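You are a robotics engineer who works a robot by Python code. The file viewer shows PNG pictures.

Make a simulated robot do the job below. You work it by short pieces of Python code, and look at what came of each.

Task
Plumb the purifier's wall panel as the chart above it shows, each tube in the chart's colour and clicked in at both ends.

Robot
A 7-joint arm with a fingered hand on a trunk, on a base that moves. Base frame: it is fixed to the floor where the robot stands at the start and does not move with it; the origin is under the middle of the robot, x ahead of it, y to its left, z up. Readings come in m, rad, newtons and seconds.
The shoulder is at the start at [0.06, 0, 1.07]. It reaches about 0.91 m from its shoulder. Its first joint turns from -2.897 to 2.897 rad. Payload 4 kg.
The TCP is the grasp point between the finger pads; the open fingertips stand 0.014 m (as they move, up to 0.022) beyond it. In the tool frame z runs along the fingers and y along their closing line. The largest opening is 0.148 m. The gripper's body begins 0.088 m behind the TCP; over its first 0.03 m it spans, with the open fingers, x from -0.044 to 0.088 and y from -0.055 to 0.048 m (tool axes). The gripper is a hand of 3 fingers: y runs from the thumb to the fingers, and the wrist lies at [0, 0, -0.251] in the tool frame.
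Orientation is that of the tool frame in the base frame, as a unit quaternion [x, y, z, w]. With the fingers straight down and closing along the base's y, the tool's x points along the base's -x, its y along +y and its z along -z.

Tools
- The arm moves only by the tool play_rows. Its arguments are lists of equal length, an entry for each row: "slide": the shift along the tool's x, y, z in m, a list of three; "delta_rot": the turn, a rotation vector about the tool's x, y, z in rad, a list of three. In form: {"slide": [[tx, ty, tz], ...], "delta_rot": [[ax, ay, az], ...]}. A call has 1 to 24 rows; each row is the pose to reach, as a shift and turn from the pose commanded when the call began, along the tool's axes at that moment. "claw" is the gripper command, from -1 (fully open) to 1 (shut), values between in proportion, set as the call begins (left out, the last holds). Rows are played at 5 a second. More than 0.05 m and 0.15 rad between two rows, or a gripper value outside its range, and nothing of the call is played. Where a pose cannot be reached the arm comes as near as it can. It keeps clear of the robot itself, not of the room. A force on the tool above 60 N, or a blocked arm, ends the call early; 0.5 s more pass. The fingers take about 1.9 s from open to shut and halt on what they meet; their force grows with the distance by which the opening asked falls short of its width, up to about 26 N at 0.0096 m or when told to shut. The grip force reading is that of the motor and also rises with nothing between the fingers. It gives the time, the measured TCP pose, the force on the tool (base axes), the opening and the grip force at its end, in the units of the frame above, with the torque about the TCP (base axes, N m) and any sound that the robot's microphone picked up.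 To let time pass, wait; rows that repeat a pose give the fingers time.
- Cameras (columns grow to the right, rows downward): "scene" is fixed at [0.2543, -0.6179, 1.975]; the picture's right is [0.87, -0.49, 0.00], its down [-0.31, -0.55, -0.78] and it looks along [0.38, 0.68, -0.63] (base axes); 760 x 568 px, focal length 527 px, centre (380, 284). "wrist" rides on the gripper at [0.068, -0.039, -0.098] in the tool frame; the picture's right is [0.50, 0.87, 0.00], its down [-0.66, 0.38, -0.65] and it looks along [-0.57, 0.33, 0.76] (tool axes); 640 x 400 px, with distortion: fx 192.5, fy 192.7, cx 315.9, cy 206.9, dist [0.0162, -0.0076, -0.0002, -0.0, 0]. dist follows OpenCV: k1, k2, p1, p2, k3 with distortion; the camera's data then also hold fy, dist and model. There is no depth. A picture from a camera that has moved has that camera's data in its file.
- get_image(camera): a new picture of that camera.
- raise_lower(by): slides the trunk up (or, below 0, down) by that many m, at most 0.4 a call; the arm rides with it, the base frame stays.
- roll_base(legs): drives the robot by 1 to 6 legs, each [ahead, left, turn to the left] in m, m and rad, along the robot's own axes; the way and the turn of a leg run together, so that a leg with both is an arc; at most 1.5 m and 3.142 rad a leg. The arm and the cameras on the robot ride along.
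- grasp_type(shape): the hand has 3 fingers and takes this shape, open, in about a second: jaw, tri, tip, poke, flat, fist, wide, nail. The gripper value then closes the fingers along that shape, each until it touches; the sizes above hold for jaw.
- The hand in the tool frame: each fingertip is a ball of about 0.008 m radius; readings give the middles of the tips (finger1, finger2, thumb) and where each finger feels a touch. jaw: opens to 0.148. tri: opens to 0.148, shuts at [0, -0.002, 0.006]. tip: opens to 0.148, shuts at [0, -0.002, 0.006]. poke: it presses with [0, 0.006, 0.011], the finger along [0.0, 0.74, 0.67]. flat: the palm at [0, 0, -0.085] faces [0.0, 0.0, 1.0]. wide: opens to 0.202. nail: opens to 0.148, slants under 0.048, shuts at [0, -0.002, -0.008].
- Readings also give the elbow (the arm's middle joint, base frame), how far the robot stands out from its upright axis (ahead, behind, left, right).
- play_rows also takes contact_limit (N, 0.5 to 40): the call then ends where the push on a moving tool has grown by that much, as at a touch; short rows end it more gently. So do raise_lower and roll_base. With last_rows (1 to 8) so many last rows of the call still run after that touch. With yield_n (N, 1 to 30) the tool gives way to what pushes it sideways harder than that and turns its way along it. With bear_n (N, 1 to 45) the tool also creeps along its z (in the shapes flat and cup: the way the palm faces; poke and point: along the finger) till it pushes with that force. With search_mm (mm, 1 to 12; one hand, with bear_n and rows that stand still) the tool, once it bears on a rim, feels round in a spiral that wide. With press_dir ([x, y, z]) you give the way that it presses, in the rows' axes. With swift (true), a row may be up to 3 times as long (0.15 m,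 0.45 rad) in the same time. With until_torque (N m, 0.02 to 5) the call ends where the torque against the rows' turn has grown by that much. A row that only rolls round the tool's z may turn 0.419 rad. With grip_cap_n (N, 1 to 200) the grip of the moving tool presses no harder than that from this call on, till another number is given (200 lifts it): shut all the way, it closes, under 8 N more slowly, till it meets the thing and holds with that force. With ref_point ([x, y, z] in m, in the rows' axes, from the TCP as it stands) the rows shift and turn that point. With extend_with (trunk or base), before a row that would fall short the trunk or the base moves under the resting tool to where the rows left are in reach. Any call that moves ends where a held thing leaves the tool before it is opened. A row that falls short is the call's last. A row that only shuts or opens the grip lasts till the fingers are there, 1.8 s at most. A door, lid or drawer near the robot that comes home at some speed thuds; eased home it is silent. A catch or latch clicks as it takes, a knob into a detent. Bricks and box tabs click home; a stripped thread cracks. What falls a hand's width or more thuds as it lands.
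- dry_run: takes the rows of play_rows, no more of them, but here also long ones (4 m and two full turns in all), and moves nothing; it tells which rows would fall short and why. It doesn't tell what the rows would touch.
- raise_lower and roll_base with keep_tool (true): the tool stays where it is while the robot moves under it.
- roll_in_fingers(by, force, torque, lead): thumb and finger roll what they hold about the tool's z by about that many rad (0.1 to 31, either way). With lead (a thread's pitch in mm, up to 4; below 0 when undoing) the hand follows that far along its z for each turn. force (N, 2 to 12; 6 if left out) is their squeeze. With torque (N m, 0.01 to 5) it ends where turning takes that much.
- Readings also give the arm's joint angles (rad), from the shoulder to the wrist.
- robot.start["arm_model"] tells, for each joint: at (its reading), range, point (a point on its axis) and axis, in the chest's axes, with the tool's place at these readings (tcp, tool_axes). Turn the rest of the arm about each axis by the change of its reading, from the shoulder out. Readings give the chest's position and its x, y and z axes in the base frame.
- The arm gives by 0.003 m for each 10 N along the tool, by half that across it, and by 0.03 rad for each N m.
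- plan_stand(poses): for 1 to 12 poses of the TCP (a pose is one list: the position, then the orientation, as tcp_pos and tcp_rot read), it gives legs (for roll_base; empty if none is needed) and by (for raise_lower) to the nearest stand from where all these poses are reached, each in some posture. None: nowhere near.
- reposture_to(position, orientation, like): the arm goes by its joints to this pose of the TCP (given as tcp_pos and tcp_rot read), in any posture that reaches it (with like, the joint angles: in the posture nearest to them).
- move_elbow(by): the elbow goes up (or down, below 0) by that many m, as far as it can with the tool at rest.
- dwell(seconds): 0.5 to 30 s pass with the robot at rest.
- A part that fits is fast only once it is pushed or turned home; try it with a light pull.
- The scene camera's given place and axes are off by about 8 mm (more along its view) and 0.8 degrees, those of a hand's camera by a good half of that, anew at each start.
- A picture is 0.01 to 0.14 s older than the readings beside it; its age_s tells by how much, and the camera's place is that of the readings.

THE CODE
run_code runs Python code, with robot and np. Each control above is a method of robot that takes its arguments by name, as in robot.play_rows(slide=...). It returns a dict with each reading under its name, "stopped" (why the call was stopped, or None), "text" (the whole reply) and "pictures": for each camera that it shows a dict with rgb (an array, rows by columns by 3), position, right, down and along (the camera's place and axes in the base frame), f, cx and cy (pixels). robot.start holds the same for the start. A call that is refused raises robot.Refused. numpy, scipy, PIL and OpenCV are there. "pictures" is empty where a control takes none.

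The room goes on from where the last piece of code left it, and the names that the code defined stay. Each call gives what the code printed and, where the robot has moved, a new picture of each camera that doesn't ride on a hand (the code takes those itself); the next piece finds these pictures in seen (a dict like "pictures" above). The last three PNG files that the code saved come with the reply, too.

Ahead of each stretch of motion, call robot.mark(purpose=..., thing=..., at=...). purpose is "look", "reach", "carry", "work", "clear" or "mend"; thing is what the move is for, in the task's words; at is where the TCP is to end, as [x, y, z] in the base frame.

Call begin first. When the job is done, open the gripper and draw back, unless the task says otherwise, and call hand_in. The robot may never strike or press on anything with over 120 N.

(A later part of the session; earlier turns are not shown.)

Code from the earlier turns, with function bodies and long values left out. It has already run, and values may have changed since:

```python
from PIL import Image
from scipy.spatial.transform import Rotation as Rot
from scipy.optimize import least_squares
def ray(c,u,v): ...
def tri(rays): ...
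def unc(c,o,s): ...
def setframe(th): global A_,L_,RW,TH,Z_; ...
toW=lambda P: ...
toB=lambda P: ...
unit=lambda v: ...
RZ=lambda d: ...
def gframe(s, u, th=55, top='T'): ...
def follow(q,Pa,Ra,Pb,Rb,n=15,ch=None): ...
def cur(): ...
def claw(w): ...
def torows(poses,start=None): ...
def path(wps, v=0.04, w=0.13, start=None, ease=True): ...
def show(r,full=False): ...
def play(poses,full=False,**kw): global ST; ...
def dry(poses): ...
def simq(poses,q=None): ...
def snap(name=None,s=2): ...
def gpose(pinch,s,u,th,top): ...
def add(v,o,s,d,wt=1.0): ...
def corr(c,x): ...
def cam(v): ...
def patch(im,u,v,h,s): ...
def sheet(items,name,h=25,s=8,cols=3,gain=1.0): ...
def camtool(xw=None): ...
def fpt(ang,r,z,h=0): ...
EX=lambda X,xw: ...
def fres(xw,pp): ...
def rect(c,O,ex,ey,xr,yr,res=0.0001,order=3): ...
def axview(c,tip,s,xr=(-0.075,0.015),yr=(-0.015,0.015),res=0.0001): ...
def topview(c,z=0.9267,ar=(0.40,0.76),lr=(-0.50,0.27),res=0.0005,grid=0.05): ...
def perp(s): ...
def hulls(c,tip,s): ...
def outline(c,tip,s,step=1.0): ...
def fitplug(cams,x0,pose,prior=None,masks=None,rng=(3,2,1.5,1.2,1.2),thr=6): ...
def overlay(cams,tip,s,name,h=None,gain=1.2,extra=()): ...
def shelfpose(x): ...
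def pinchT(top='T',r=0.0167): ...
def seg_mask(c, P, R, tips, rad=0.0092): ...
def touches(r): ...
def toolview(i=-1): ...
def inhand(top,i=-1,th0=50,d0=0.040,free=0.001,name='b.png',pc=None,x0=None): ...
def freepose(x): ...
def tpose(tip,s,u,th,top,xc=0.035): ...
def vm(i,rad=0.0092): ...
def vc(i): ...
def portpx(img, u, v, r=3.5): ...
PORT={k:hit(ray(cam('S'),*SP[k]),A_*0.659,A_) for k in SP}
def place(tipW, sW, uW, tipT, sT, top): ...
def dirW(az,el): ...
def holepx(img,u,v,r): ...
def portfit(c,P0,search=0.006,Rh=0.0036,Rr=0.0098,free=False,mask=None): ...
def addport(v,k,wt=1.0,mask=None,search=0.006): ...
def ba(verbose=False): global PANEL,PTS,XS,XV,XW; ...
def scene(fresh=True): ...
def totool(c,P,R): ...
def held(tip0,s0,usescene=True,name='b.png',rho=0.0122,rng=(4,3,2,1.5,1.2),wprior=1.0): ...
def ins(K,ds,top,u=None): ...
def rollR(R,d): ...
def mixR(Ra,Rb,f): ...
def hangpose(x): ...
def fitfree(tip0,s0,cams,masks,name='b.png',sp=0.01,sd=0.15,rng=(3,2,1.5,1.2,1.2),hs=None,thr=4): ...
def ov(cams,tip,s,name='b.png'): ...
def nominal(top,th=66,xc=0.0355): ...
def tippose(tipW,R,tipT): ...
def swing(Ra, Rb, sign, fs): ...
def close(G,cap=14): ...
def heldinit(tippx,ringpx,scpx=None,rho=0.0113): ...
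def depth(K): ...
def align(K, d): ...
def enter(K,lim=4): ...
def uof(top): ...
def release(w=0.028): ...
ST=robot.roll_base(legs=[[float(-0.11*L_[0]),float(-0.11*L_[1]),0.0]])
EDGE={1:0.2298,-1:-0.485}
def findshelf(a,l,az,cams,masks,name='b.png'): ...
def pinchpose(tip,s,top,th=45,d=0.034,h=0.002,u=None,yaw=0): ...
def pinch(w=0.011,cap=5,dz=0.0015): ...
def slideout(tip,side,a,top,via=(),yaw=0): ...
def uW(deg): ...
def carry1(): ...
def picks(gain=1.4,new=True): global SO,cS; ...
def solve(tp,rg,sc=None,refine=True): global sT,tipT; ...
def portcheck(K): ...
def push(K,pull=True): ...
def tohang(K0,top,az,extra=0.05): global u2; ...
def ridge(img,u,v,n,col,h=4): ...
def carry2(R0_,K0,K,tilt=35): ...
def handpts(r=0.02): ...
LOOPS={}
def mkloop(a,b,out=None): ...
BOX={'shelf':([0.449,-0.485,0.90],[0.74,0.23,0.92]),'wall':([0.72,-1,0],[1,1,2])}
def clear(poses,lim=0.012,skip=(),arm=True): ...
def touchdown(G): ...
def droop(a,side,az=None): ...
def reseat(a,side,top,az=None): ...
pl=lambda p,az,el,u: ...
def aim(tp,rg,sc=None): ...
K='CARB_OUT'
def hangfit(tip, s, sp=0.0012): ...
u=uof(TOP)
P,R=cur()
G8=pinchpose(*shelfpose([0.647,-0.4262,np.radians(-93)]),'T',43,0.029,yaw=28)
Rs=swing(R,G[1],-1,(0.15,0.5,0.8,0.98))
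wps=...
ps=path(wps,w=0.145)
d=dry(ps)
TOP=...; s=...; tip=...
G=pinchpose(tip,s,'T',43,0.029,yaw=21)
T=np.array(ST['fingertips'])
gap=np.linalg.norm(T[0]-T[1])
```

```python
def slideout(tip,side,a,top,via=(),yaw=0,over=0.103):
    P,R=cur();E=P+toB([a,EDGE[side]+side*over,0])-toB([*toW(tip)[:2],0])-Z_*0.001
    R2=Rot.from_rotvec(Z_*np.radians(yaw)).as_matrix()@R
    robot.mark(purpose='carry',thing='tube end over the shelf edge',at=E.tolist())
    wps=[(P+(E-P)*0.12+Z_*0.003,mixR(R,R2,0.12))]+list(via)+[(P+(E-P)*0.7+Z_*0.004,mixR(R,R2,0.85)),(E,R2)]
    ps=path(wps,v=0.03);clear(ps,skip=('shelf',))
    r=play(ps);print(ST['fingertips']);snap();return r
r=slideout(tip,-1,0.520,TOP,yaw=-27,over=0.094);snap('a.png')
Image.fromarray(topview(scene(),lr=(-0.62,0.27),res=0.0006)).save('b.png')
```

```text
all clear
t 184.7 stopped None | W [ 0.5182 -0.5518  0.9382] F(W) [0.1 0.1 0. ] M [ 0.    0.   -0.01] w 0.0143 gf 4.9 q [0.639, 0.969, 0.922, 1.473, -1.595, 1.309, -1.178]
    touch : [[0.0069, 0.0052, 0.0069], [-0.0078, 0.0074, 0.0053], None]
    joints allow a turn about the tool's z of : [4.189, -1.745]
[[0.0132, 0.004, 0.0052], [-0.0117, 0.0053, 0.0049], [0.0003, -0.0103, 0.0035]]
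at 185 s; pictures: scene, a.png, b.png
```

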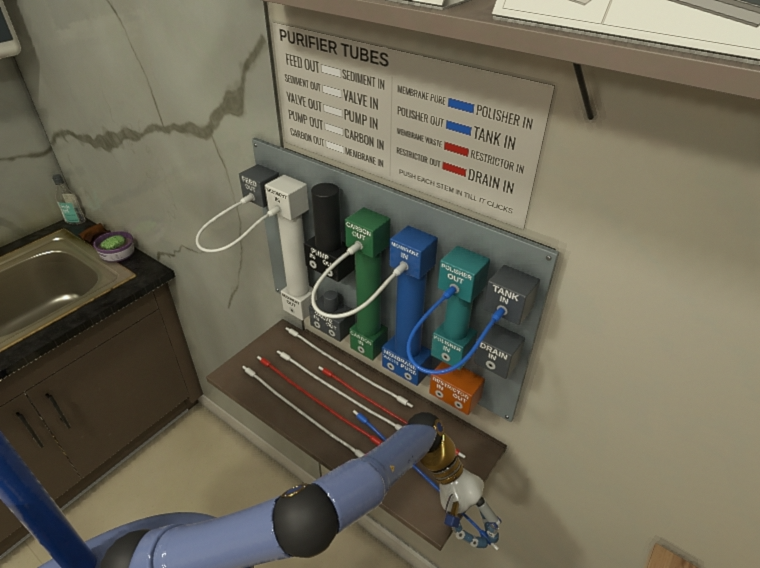

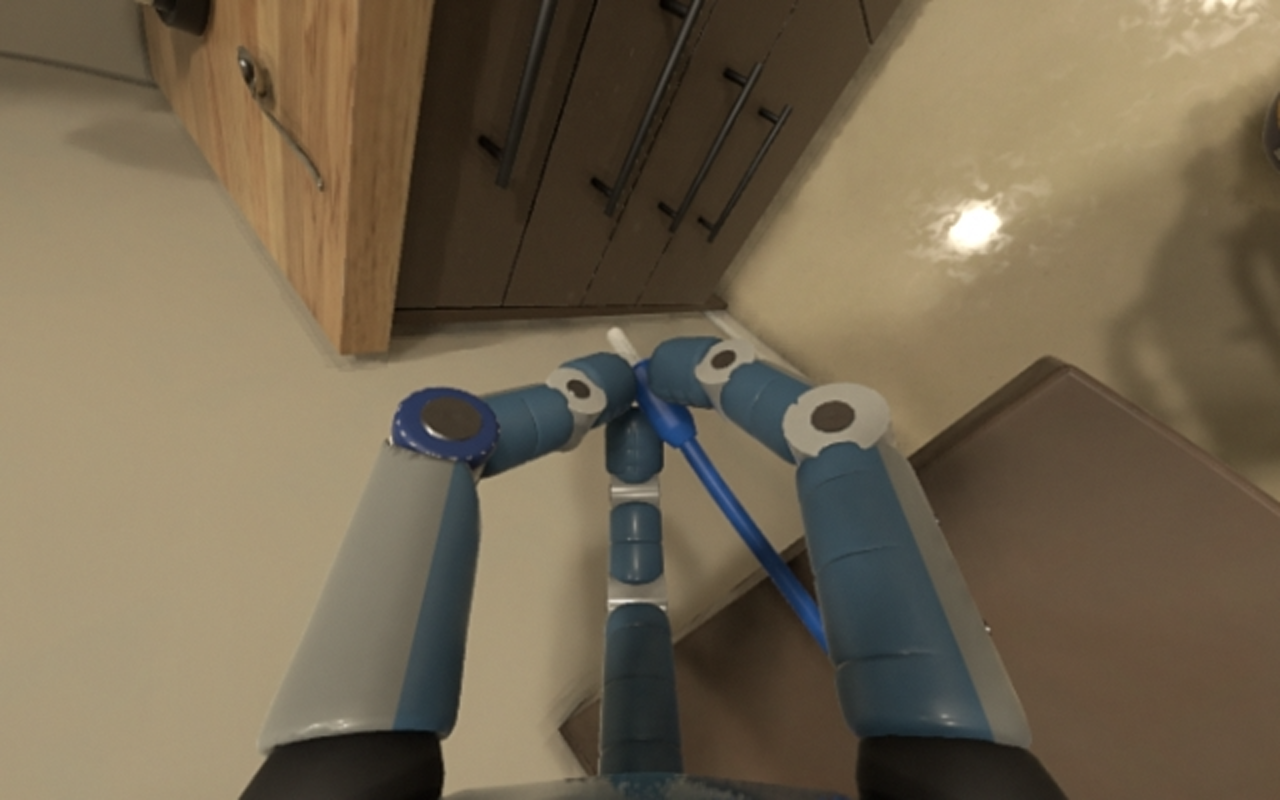

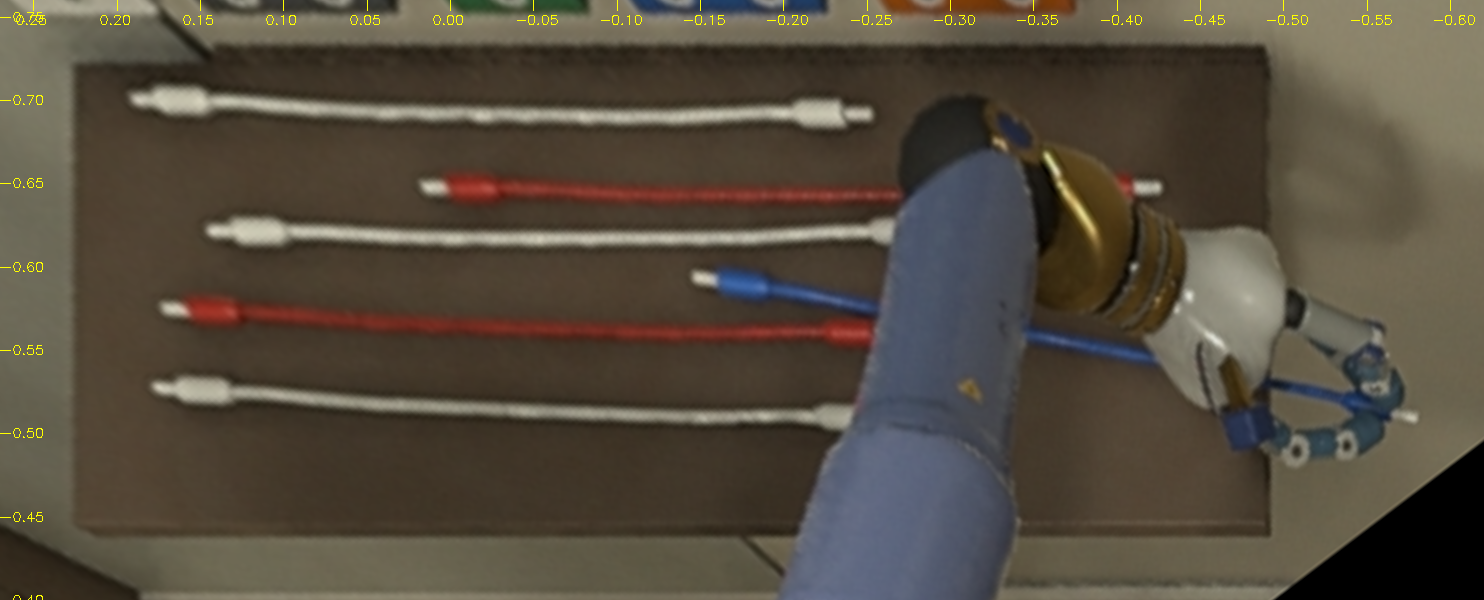

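```python
P,R=cur()
robot.mark(purpose='clear',thing='blue tube',at=(P-Z_*0.012).tolist())
r=play([(P-Z_*d+L_*d*0.15,R) for d in(0.005,0.010,0.012)],claw=claw(0.027));print(ST['fingertips']);snap()
tip,s=shelfpose([0.6478,-0.4265,np.radians(-91)]);G=pinchpose(tip,s,'T',45,0.029,yaw=30)
wps=[(P+Z_*0.025+L_*0.01,mixR(R,G[1],0.1)),(G[0]+Z_*0.035+toB([-0.03,-0.03,0]),mixR(R,G[1],0.85)),(G[0]+Z_*0.014,G[1])]
ps=path(wps,v=0.03);d=dry(ps);clear(ps,skip=('shelf',))
robot.mark(purpose='reach',thing='red tube',at=G[0].tolist())
r=play(ps);snap('a.png');tip,s=findshelf(0.6478,-0.4265,-91,[vc(-1)],[vm(-1)])
SC1=scene();Image.fromarray(topview(SC1,lr=(-0.62,0.27),res=0.0006)).save('c.png')
```

```text
t 185.7 stopped None | W [ 0.5189 -0.5507  0.9268] F(W) [ 0.7 -0.5 -0.1] M [ 0.04  0.01 -0.03] w 0.0278 gf 0.0 q [0.63, 0.983, 0.908, 1.48, -1.607, 1.299, -1.155]
    joints allow a turn about the tool's z of : [4.189, -1.745]
[[0.0194, 0.0112, 0.0061], [-0.0188, 0.011, 0.0064], [-0.0007, -0.0212, 0.0057]]
9 rows; dry: every row is in reach
fingertips at the last pose, as now bent (base frame): [[0.739, -0.125, 0.94], [0.762, -0.095, 0.939], [0.768, -0.124, 0.962]]
  near RES [(7, 'p', 0.008), (8, 'p', 0.005)]
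t 188.0 stopped None | W [ 0.65   -0.3988  0.9517] F(W) [-0.7 -0.1  0.3] M [-0.01  0.    0.02] w 0.0275 gf 0.1 q [0.431, 0.967, 1.007, 1.541, -1.738, 1.18, -1.346]
    joints allow a turn about the tool's z of : [4.887, -1.571]
fit n [125] rms 0.25 sd [0.0001 0.0001 0.0032]
shelf plug [ 0.6476 -0.426 ] -89.5
at 188 s; pictures: scene, a.png, b.png, c.png
```

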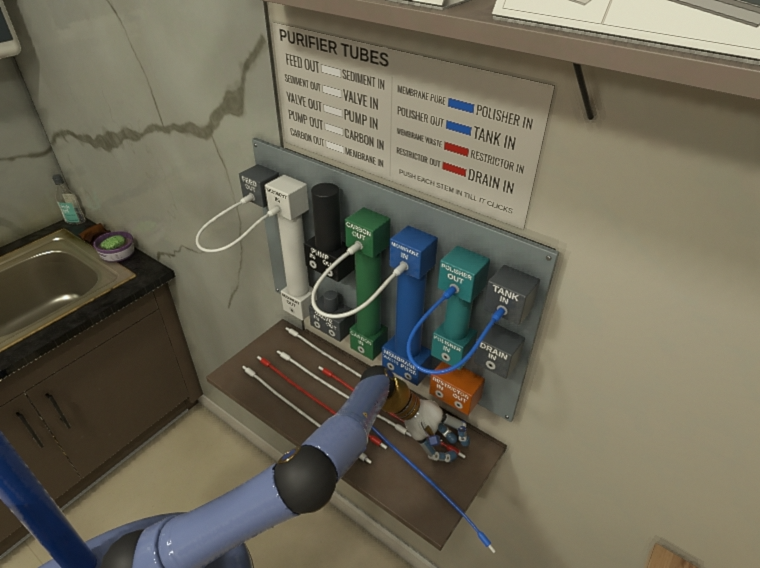

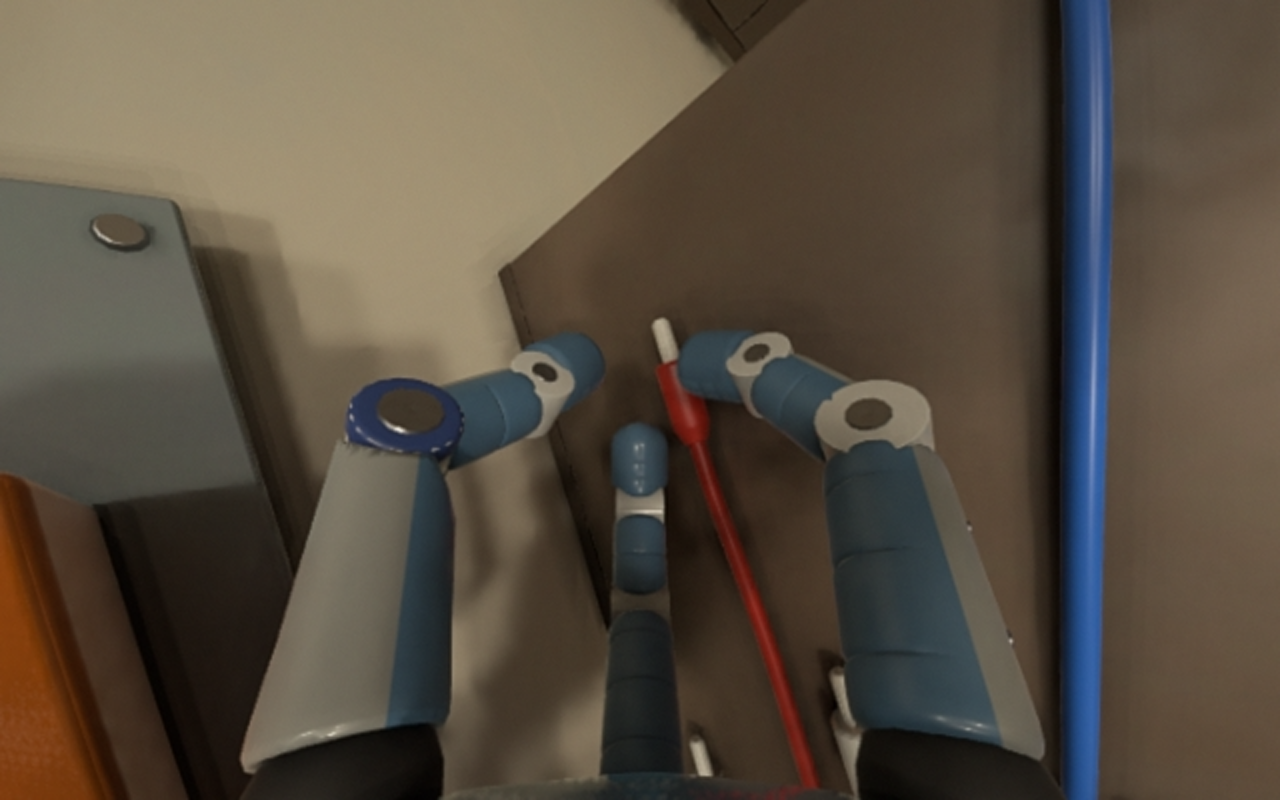

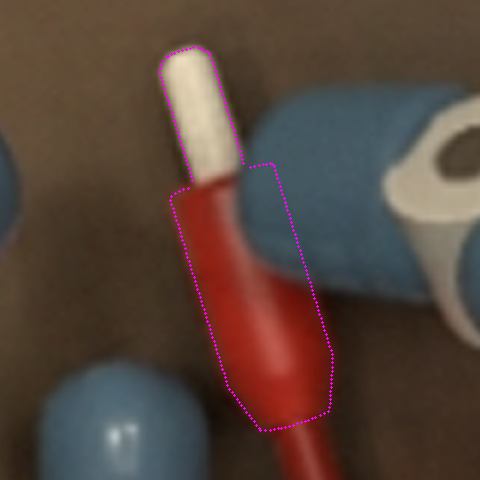

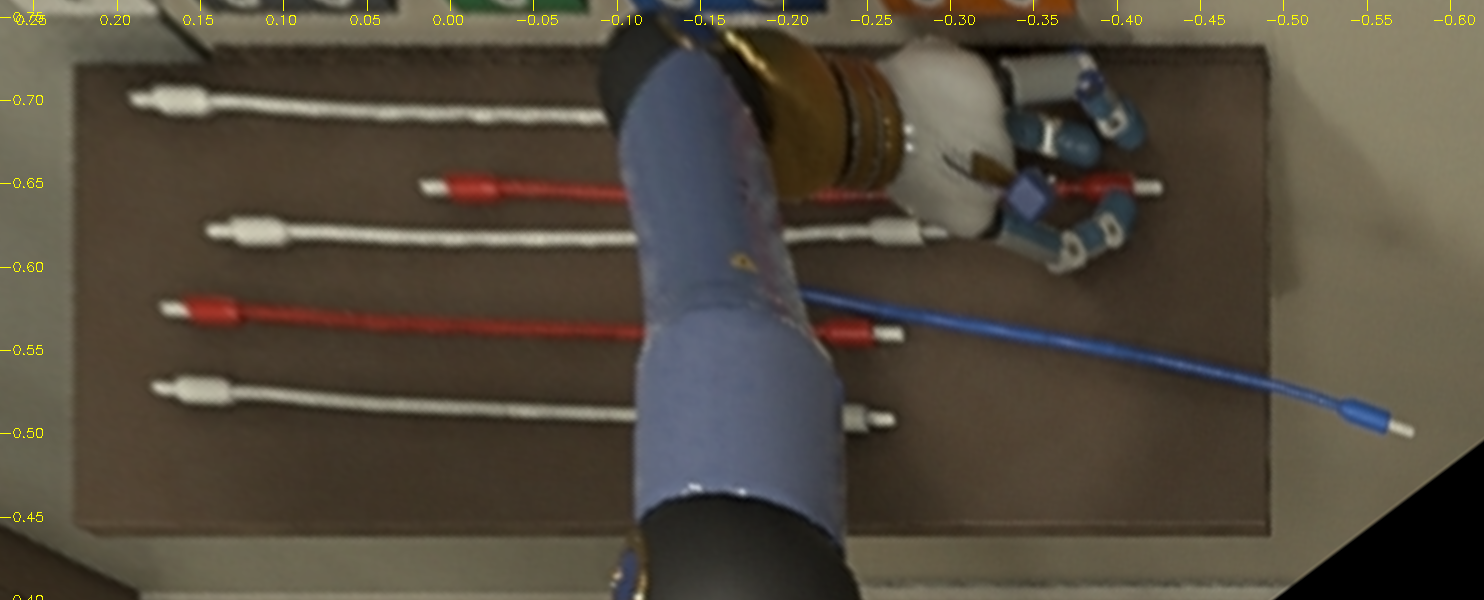

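```python
G=pinchpose(tip,s,'T',45,0.029,yaw=29)
r=touchdown(G);pinch(0.009);ov([vc(-1)],tip,s,'c.png')
T=np.array(ST['fingertips']);gap=np.linalg.norm(T[0]-T[1]);print('gap',gap)
tc=ST.get('touch') or [None]*3
if 0.022<gap<0.033 and tc[0] and tc[1]:
    r=slideout(tip,-1,0.594,TOP,yaw=-24);snap('a.png')
    Image.fromarray(topview(scene(),lr=(-0.62,0.27),res=0.0006)).save('b.png')
```

```text
t 189.6 stopped stopped in row 5: the force on the tool changed by as much as was asked; the commanded pose now lies on the row's line, as far along as the tool got | W [ 0.6466 -0.3977  0.9397] F(W) [0.3 0.7 1.5] M [0.02 0.   0.02] w 0.0272 gf 0.1 q [0.436, 0.972, 0.995, 1.569, -1.759, 1.155, -1.314]
    touch : [[0.0154, 0.0135, 0.016], [-0.0134, 0.0139, 0.0137], None]
    joints allow a turn about the tool's z of : [4.887, -1.571]
    stopped in row 5 : the force on the tool changed by as much as was asked; the commanded pose now lies on the row's line, as far along as the tool got
tips W [[0.6295, -0.4044, 0.9278], [0.6605, -0.3865, 0.9288], [0.6566, -0.4139, 0.9507]]
t 195.3 stopped None | W [ 0.6478 -0.3966  0.9384] F(W) [ 0.7 -1.1 -0.2] M [ 0.03 -0.01  0.03] w 0.0151 gf 5.1 q [0.435, 0.976, 0.991, 1.567, -1.763, 1.155, -1.311]
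    touch : [[0.0082, 0.0021, 0.007], [-0.0068, 0.0066, 0.0037], None]
    joints allow a turn about the tool's z of : [4.887, -1.571]
tips [[0.0131, 0.0037, 0.0053], [-0.0134, 0.0042, 0.0049], [0.0004, -0.0103, 0.0027]] W [[0.6369, -0.404, 0.932], [0.6597, -0.3904, 0.932], [0.6519, -0.4048, 0.9438]]
gap 0.026507734720266088
  all clear
t 197.1 stopped None | W [ 0.5928 -0.5602  0.9356] F(W) [ 0.2 -0.1 -0.2] M [0.   0.   0.02] w 0.015 gf 4.9 q [0.51, 1.073, 0.895, 1.237, -1.662, 1.244, -1.368]
    touch : [[0.0071, 0.0036, 0.0071], [-0.0076, 0.0064, 0.006], None]
    joints allow a turn about the tool's z of : [4.363, -1.571]
[[0.0131, 0.0037, 0.0053], [-0.0123, 0.005, 0.0047], [0.0004, -0.0103, 0.0027]]
at 198 s; pictures: scene, c.png, a.png, b.png
```

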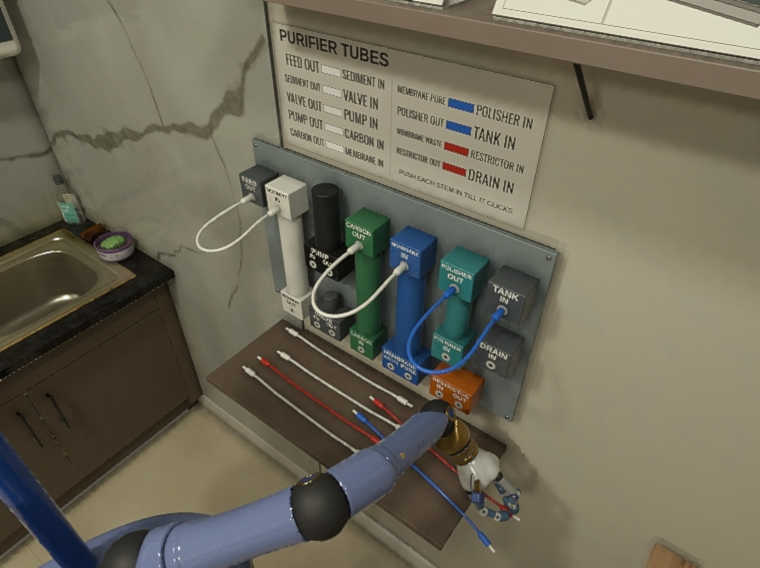

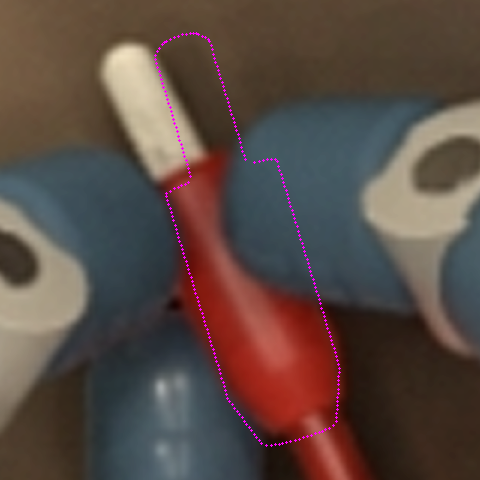

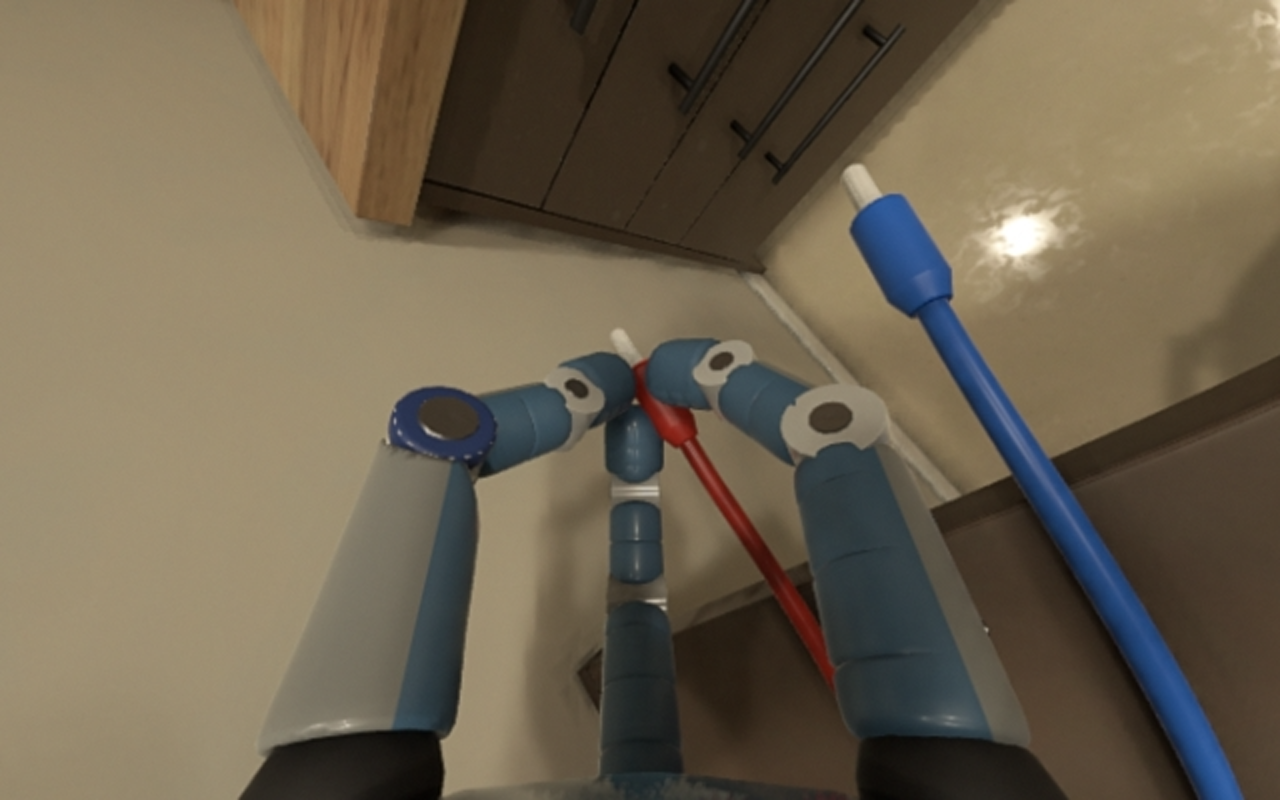

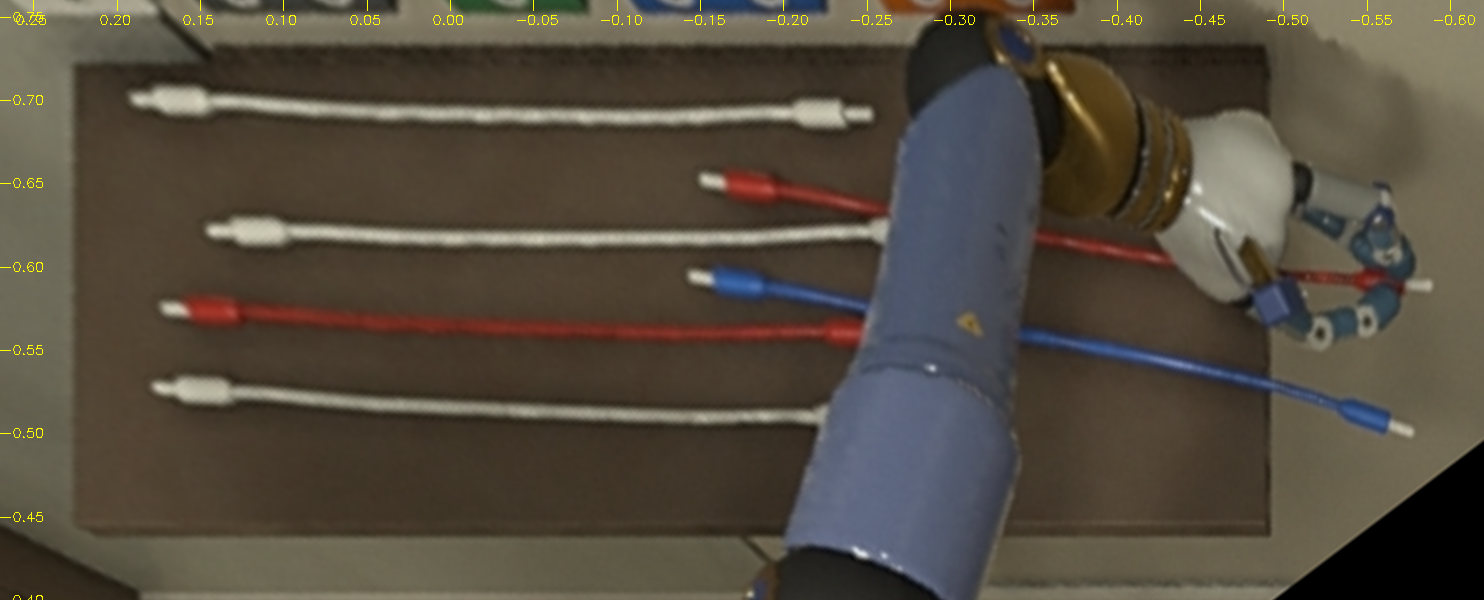

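```python
cS=scene();X,e=tri([ray(vc(-1),*unc((855,177),(0,0),2)),ray(cS,492.5,550.5)]);print(toW(X),e)
T6=fitfree(X+dirW(-101,-20)*0.002,dirW(-101,-20),[vc(-1),cS],[None,None],'c.png',sp=0.003,sd=0.06,rng=(5,4,3,2,1.5,1.2))
def hdir(s,haz):
    el=np.degrees(np.arcsin(s[2]));return dirW(haz,el)
def tpose2(tip,s,haz,th,top,xc=0.034):
    R=gframe(hdir(s,haz),Z_,th,top);return tip-xc*s-R@np.array([0,0,0.006]),R
def reseat(a,side,top,az,haz):
    tip,s=droop(a,side,az);G=tpose2(tip,s,haz,60,top);clear([G],skip=('shelf',))
    robot.mark(purpose='reach',thing='overhanging tube end',at=G[0].tolist())
    r=play([cur()]+path([G],v=0.009,w=0.07),claw=claw(0.032));snap('a.png')
    tip,s=fitfree(tip,s,[vc(-1)],[vm(-1)],sp=0.0015,sd=0.05,rng=(6,4,3,2,1.5,1.2))
    G=tpose2(tip,s,haz,58,top);print('corr',toW(G[0]-cur()[0]));return tip,s,G
tip,s,G=reseat(0.588,-1,TOP,-97,-89)
K='RES_IN';tipT,sT=nominal(TOP,72,0.0345)
wps=[pl([0.58,-0.575,1.04],-82,-20,0),pl([0.55,-0.59,1.22],-55,-10,-8),pl([0.53,-0.55,1.25],-15,-3,-20),pl([0.53,-0.42,1.17],-3,0,-28),pl([0.56,-0.345,1.085],0,0,-30),place(PORT[K]-A_*0.014,A_,uW(-30),tipT,sT,TOP)]
ps=path(wps,start=G);d=dry(ps);clear(ps);print(simq(ps)[::4])
```

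```text
[ 0.5146 -0.5723  0.8993] [np.float64(0.0010300158306276372), np.float64(0.0010300158306275307)]
fit n [200, 104] rms 0.4 sd [0.     0.0001 0.0002 0.0031 0.0067]
tip W [ 0.5151 -0.5756  0.8978] dir W [-0.1941 -0.9313 -0.3083]
  all clear
t 199.8 stopped None | W [ 0.5944 -0.5481  0.909 ] F(W) [ 0.2 -0.1 -0.8] M [-0.01 -0.04  0.  ] w 0.0332 gf 0.1 q [0.499, 1.157, 0.951, 1.07, -1.487, 1.292, -1.482]
    joints allow a turn about the tool's z of : [4.538, -1.396]
fit n [146] rms 0.36 sd [0.0002 0.0001 0.0003 0.0117 0.0069]
tip W [ 0.585  -0.5801  0.8884] dir W [-0.1465 -0.9073 -0.3941]
corr [-0.0046  0.0023 -0.0022]
25 rows; dry: every row is in reach
fingertips at the last pose, as now bent (base frame): [[0.693, -0.087, 1.054], [0.679, -0.053, 1.075], [0.703, -0.081, 1.094]]
  near loop POL_OUT [(7, 'p', 0.001), (8, 'p', 0.012)]
[[ 0.4958  1.0885  0.9062  1.1618 -1.5053  1.276  -1.4205  0.    ]
 [ 0.528   0.7161  0.8291  1.4354 -1.5535  1.1965 -1.4027  0.    ]
 [ 0.9528  0.3362  0.9705  1.6117 -1.3292  0.6662 -1.7807  0.    ]
 [ 1.6538  0.6102  1.6287  1.712  -0.8809  0.3441 -2.6112  0.    ]
 [ 1.6315  1.1998  1.9414  1.7943 -0.9122  0.5665 -2.9005  0.    ]
 [ 1.6778  1.2035  1.7674  2.2018 -1.1782  0.2054 -2.5881  0.    ]
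 [ 1.1961  0.7462  1.1969  2.0615 -1.1278 -0.3384 -2.3776  0.    ]]
at 200 s; pictures: scene, c.png, a.png, b.png
```

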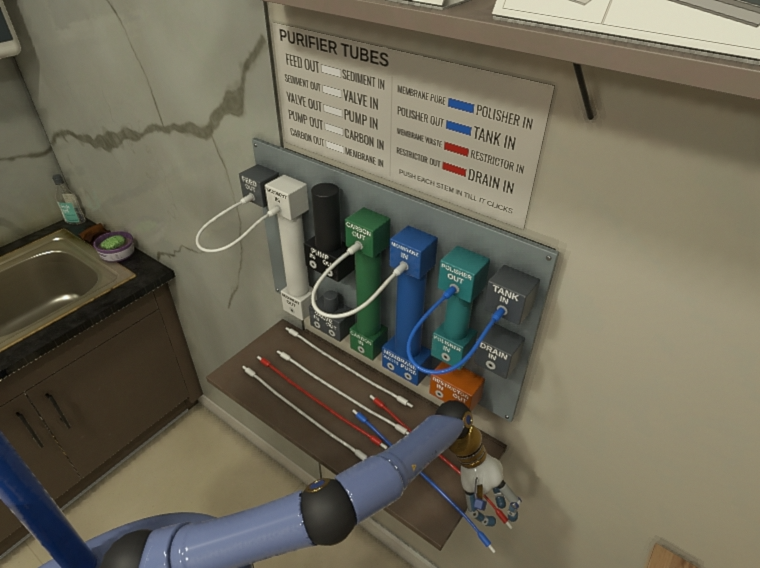

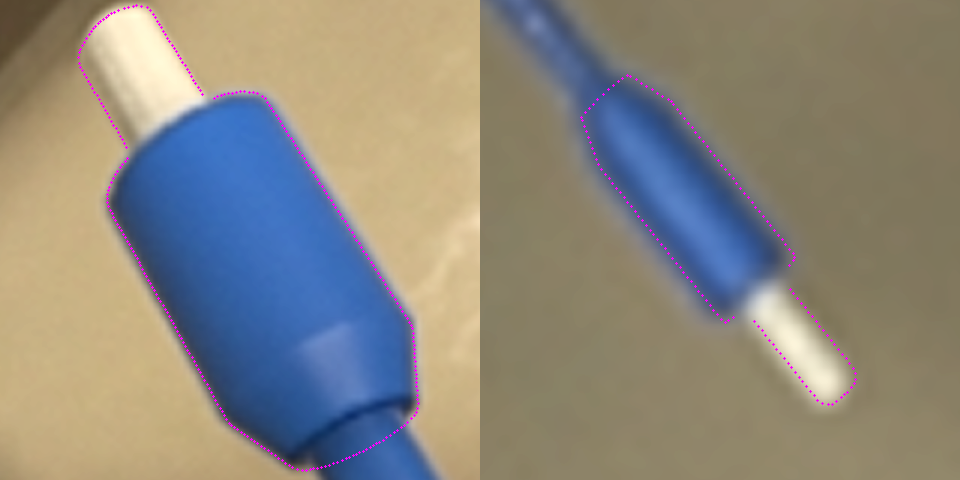

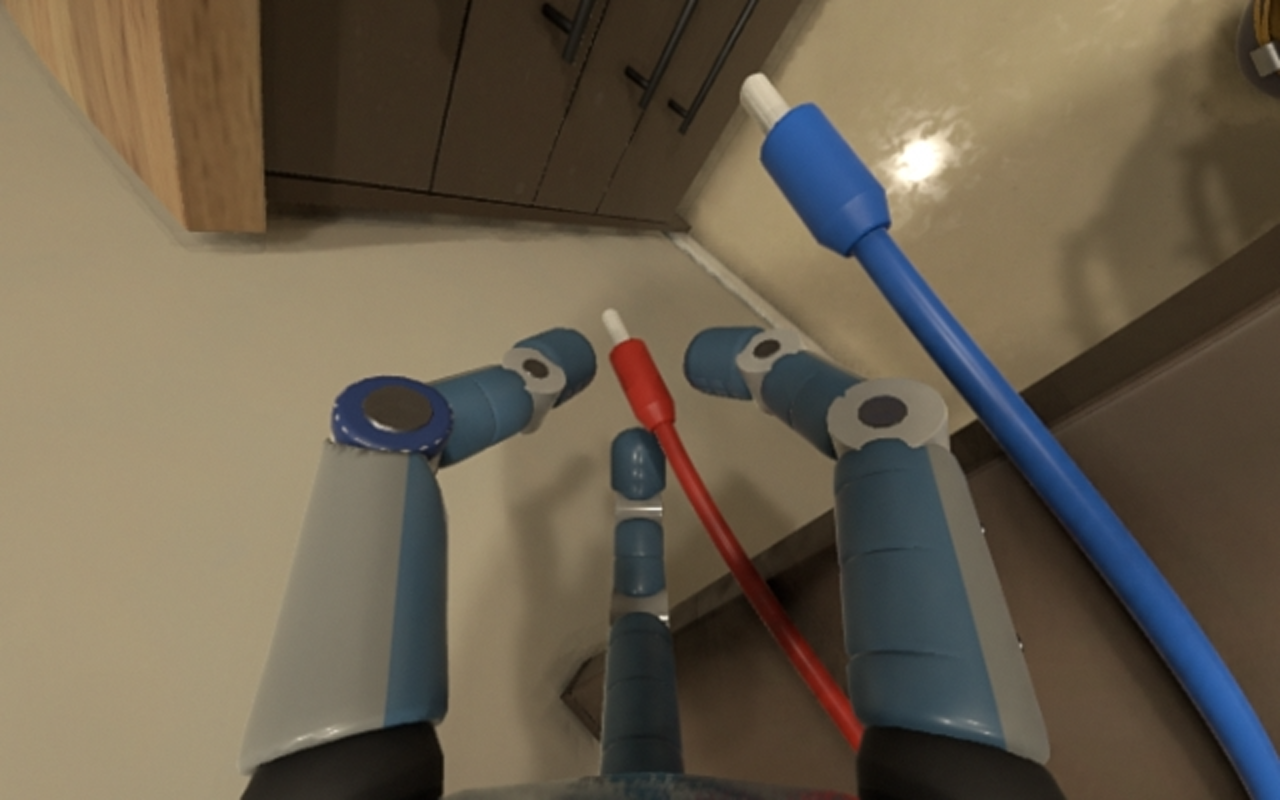

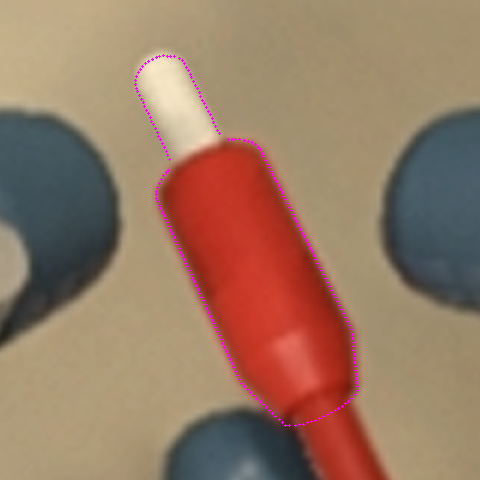

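```python
print(LOOPS.keys(),BOX.keys() if hasattr(BOX,'keys') else BOX)
snap('a.png');Image.fromarray(scene()['rgb']).save('b.png')
```

```text
dict_keys(['FEED_OUT', 'POL_OUT', 'CARB_OUT']) dict_keys(['shelf', 'wall', 'FEED_OUT', 'SED_IN', 'CARB_OUT', 'MEM_IN', 'POL_OUT', 'TANK_IN', 'DRAIN_IN', 'VALVE', 'PUMP', 'RES'])
at 200 s; pictures: a.png, b.png
```

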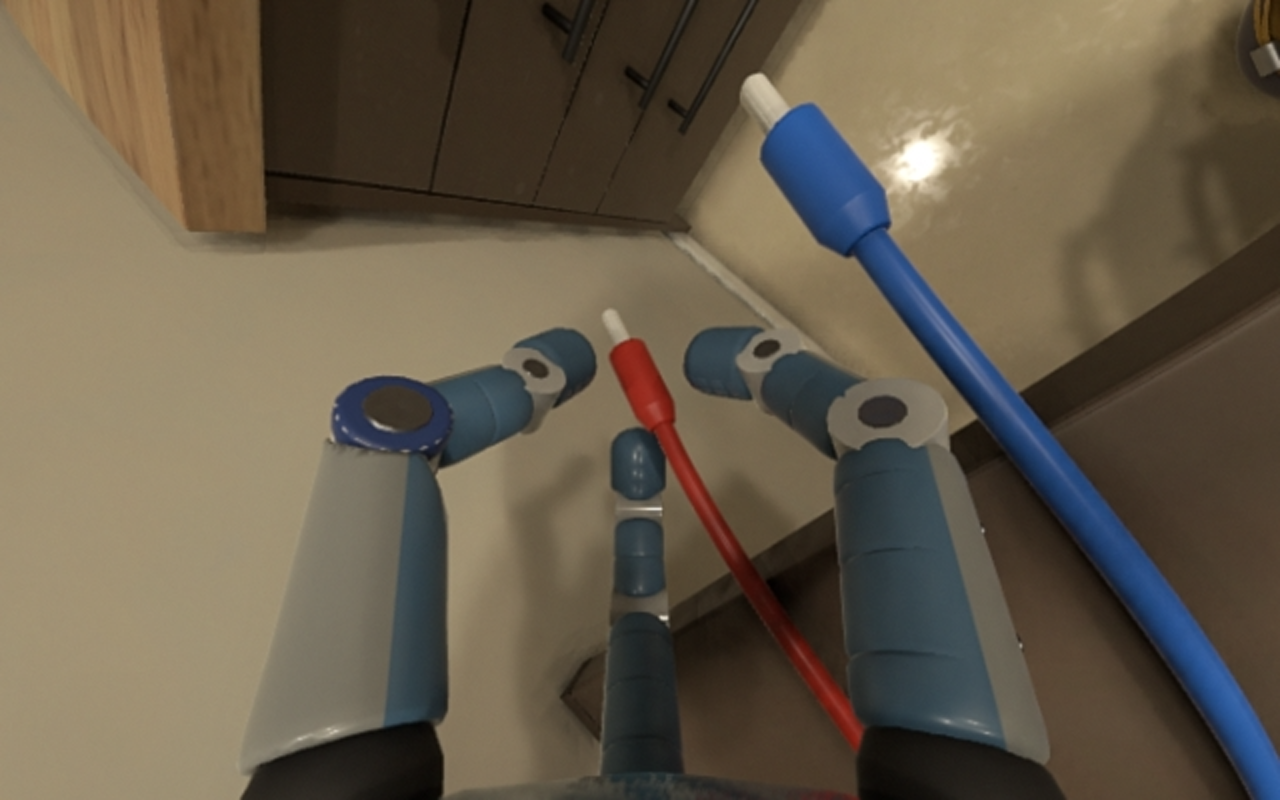

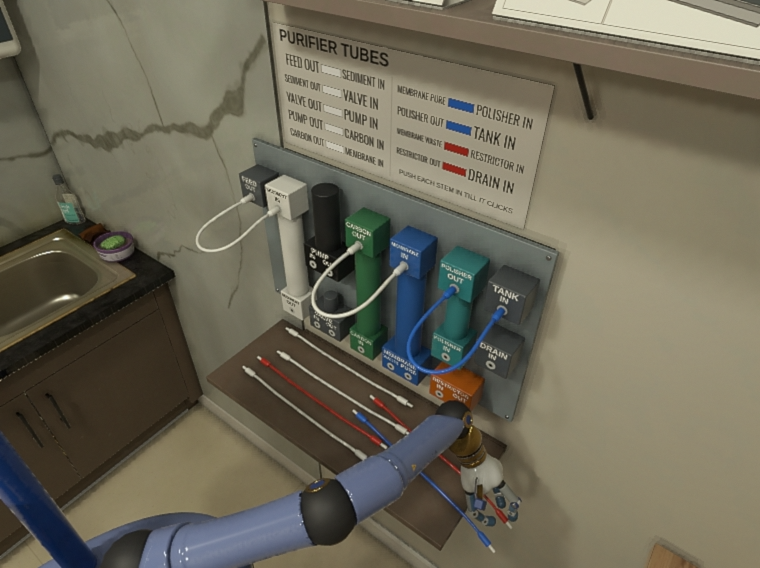

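```python
from scipy.optimize import minimize
def elast(el,k,mp,n=24):
    # held stem points along +x with elevation el; returns centre line (back, up) from the held tip
    h=0.348/n;t0=-np.radians(el)
    def line(th):
        seg=np.r_[0.046,[h]*n,0.046];an=np.r_[t0,th]
        return np.cumsum(np.c_[seg*np.cos(an),seg*np.sin(an)],0),an
    def E(th):
        X,an=line(th);zm=(X[1:,1]+X[:-1,1])/2;w=np.r_[[h]*n,mp];d=np.diff(an);hh=np.r_[h/2,[h]*(n-1),h/2]
        return 1e3*(0.5*k*(d*d/hh).sum()+(w*zm).sum())
    r=minimize(E,np.linspace(t0,-1.4,n+1),method='BFGS');return line(r.x)
def rr(x):
    X,an=elast(0,np.exp(x[0]),np.exp(x[1]));return np.r_[(X[-1]-[0.179,-0.345])/0.002,(x[1]-np.log(0.08))/0.7]
so=least_squares(rr,[np.log(0.003),np.log(0.08)],diff_step=1e-3);KE,MP=np.exp(so.x);print(KE,MP,so.fun)
TAIL={}
for el in(-45,-30,-20,-10,0,10,20,30):
    X,an=elast(el,KE,MP);TAIL[el]=X;print(el,X[-1].round(3),np.degrees(an[-1]).round(1))
def tail(P,R):
    t=toW(P+R@tipT);s=toW(R@sT);el=np.degrees(np.arcsin(s[2]));h=unit([s[0],s[1],0]);ks=sorted(TAIL)
    b,u=[np.interp(el,ks,[TAIL[k][-1,i] for k in ks]) for i in(0,1)];return t-h*b+[0,0,u]
def pr(p,az,el,roll):
    s=dirW(az,el);lf=unit(np.cross(Z_,s));up=np.cross(s,lf);r=np.radians(roll)
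    return place(toB(p),s,up*np.cos(r)+lf*np.sin(r),tipT,sT,TOP)
print('now',toW(G[0]+G[1]@tipT),toW(G[1]@sT),toW(uof('T')))
ps=path(wps,start=G)
for P,R in ps:print(toW(P+R@tipT).round(3),tail(P,R).round(3))
Image.fromarray(topview(scene(),lr=(-0.62,0.27),res=0.0006)).save('a.png')
```

```text
0.0022426142957617146 0.07269102107606688 [-0.092   0.2401 -0.1369]
-45 [ 0.213 -0.254] -79.6
-30 [ 0.206 -0.285] -81.1
-20 [ 0.199 -0.305] -82.0
-10 [ 0.19  -0.325] -82.8
0 [ 0.179 -0.345] -83.7
10 [ 0.165 -0.363] -84.4
20 [ 0.15  -0.379] -85.2
30 [ 0.132 -0.395] -85.9
now [ 0.5904 -0.5761  0.8818] [ 0.0139 -0.7963 -0.6048] [ 0.0079 -0.6284  0.7778]
[ 0.59  -0.575  0.902] [ 0.583 -0.367  0.627]
[ 0.588 -0.574  0.944] [ 0.576 -0.368  0.659]
[ 0.585 -0.574  0.985] [ 0.568 -0.372  0.691]
[ 0.581 -0.575  1.026] [ 0.557 -0.376  0.723]
[ 0.577 -0.576  1.066] [ 0.542 -0.382  0.757]
[ 0.572 -0.58   1.106] [ 0.525 -0.39   0.791]
[ 0.566 -0.584  1.144] [ 0.504 -0.401  0.826]
[ 0.559 -0.588  1.182] [ 0.48  -0.413  0.861]
[ 0.552 -0.591  1.213] [ 0.453 -0.428  0.889]
[ 0.548 -0.588  1.224] [ 0.43  -0.44   0.898]
[ 0.544 -0.584  1.231] [ 0.409 -0.453  0.903]
[ 0.54  -0.579  1.238] [ 0.391 -0.466  0.907]
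[ 0.536 -0.572  1.243] [ 0.375 -0.478  0.91 ]
[ 0.532 -0.563  1.247] [ 0.363 -0.49   0.912]
[ 0.53  -0.553  1.25 ] [ 0.355 -0.5    0.912]
[ 0.53  -0.53   1.242] [ 0.352 -0.496  0.901]
[ 0.53  -0.495  1.222] [ 0.352 -0.471  0.88 ]
[ 0.53  -0.461  1.201] [ 0.351 -0.444  0.857]
[ 0.53  -0.429  1.177] [ 0.351 -0.418  0.833]
[ 0.532 -0.4    1.151] [ 0.353 -0.394  0.806]
[ 0.539 -0.374  1.122] [ 0.36  -0.371  0.777]
[ 0.551 -0.351  1.093] [ 0.373 -0.35   0.749]
[ 0.584 -0.341  1.079] [ 0.405 -0.342  0.735]
[ 0.623 -0.34   1.076] [ 0.444 -0.34   0.731]
[ 0.642 -0.339  1.075] [ 0.463 -0.339  0.731]
at 200 s; pictures: a.png
```

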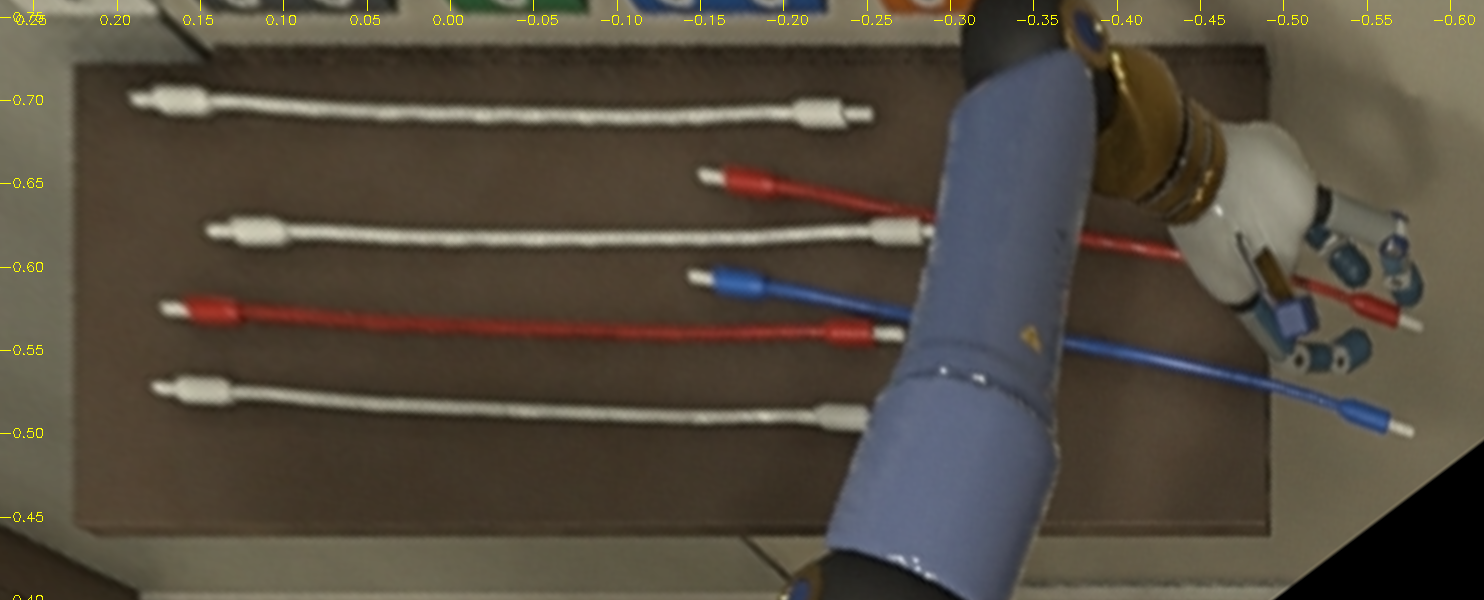

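```python
def plan8():
    return [pr([0.595,-0.60,1.02],-88,-22,-8),pr([0.60,-0.665,1.20],-84,-3,-28),pr([0.60,-0.68,1.295],-68,3,-38),pr([0.565,-0.60,1.285],-28,5,-36),pr([0.535,-0.44,1.17],-5,0,-32),pr([0.56,-0.348,1.085],0,0,-30),place(PORT[K]-A_*0.014,A_,uW(-30),tipT,sT,TOP)]
ps=path(plan8(),start=G)
for P,R in ps:print(toW(P+R@tipT).round(3),tail(P,R).round(3))
clear(ps,lim=0.025);dry(ps);print(simq(ps).round(2)[::3])
```

```text
[ 0.591 -0.578  0.902] [ 0.587 -0.37   0.627]
[ 0.593 -0.585  0.943] [ 0.587 -0.378  0.659]
[ 0.594 -0.592  0.984] [ 0.587 -0.389  0.691]
[ 0.595 -0.601  1.025] [ 0.588 -0.401  0.723]
[ 0.596 -0.614  1.066] [ 0.589 -0.418  0.753]
[ 0.596 -0.629  1.104] [ 0.59  -0.437  0.783]
[ 0.597 -0.646  1.143] [ 0.589 -0.458  0.814]
[ 0.599 -0.66   1.181] [ 0.585 -0.477  0.846]
[ 0.601 -0.669  1.221] [ 0.575 -0.491  0.88 ]
[ 0.601 -0.676  1.26 ] [ 0.561 -0.502  0.915]
[ 0.6   -0.68   1.291] [ 0.543 -0.514  0.942]
[ 0.599 -0.678  1.296] [ 0.523 -0.522  0.944]
[ 0.595 -0.67   1.296] [ 0.502 -0.526  0.942]
[ 0.589 -0.658  1.295] [ 0.479 -0.527  0.939]
[ 0.581 -0.641  1.293] [ 0.456 -0.526  0.937]
[ 0.573 -0.622  1.29 ] [ 0.434 -0.523  0.934]
[ 0.565 -0.601  1.285] [ 0.414 -0.519  0.932]
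[ 0.557 -0.571  1.271] [ 0.395 -0.508  0.92 ]
[ 0.549 -0.537  1.248] [ 0.38  -0.489  0.899]
[ 0.542 -0.505  1.223] [ 0.369 -0.469  0.876]
[ 0.537 -0.473  1.198] [ 0.361 -0.448  0.852]
[ 0.535 -0.442  1.172] [ 0.357 -0.426  0.827]
[ 0.537 -0.412  1.146] [ 0.358 -0.403  0.801]
[ 0.542 -0.383  1.119] [ 0.363 -0.379  0.775]
[ 0.553 -0.356  1.093] [ 0.374 -0.355  0.748]
[ 0.584 -0.343  1.079] [ 0.406 -0.343  0.735]
[ 0.623 -0.34   1.076] [ 0.444 -0.34   0.731]
[ 0.642 -0.339  1.075] [ 0.463 -0.339  0.731]
  near shelf [(0, 'f', 0.016)]
  near loop POL_OUT [(8, 'a', 0.01), (9, 'a', -0.015), (10, 'p', -0.02), (11, 'p', 0.012)]
28 rows; dry: every row is in reach
fingertips at the last pose, as now bent (base frame): [[0.693, -0.087, 1.054], [0.679, -0.053, 1.075], [0.703, -0.081, 1.094]]
[[ 0.49  1.1   0.91  1.14 -1.5   1.28 -1.41  0.  ]
 [ 0.45  0.89  0.8   1.19 -1.55  1.26 -1.28  0.  ]
 [ 0.43  0.77  0.69  1.17 -1.65  1.16 -1.12  0.  ]
 [ 0.57  0.59  0.67  1.22 -1.7   0.82 -1.01  0.  ]
 [ 0.88  0.44  0.73  1.45 -2.04  0.26 -0.65  0.  ]
 [ 1.46  0.62  1.36  1.59 -2.54 -0.03 -0.56  0.  ]
 [ 1.66  0.68  1.48  1.72 -2.42 -0.36 -0.88  0.  ]
 [ 1.75  0.75  1.56  2.   -2.28 -0.36 -1.19  0.  ]
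 [ 1.63  1.07  1.62  2.24 -2.17  0.01 -1.56  0.  ]
 [ 1.3   1.24  1.58  2.06 -2.19  0.21 -1.63  0.  ]]
at 200 s; pictures: scene
```

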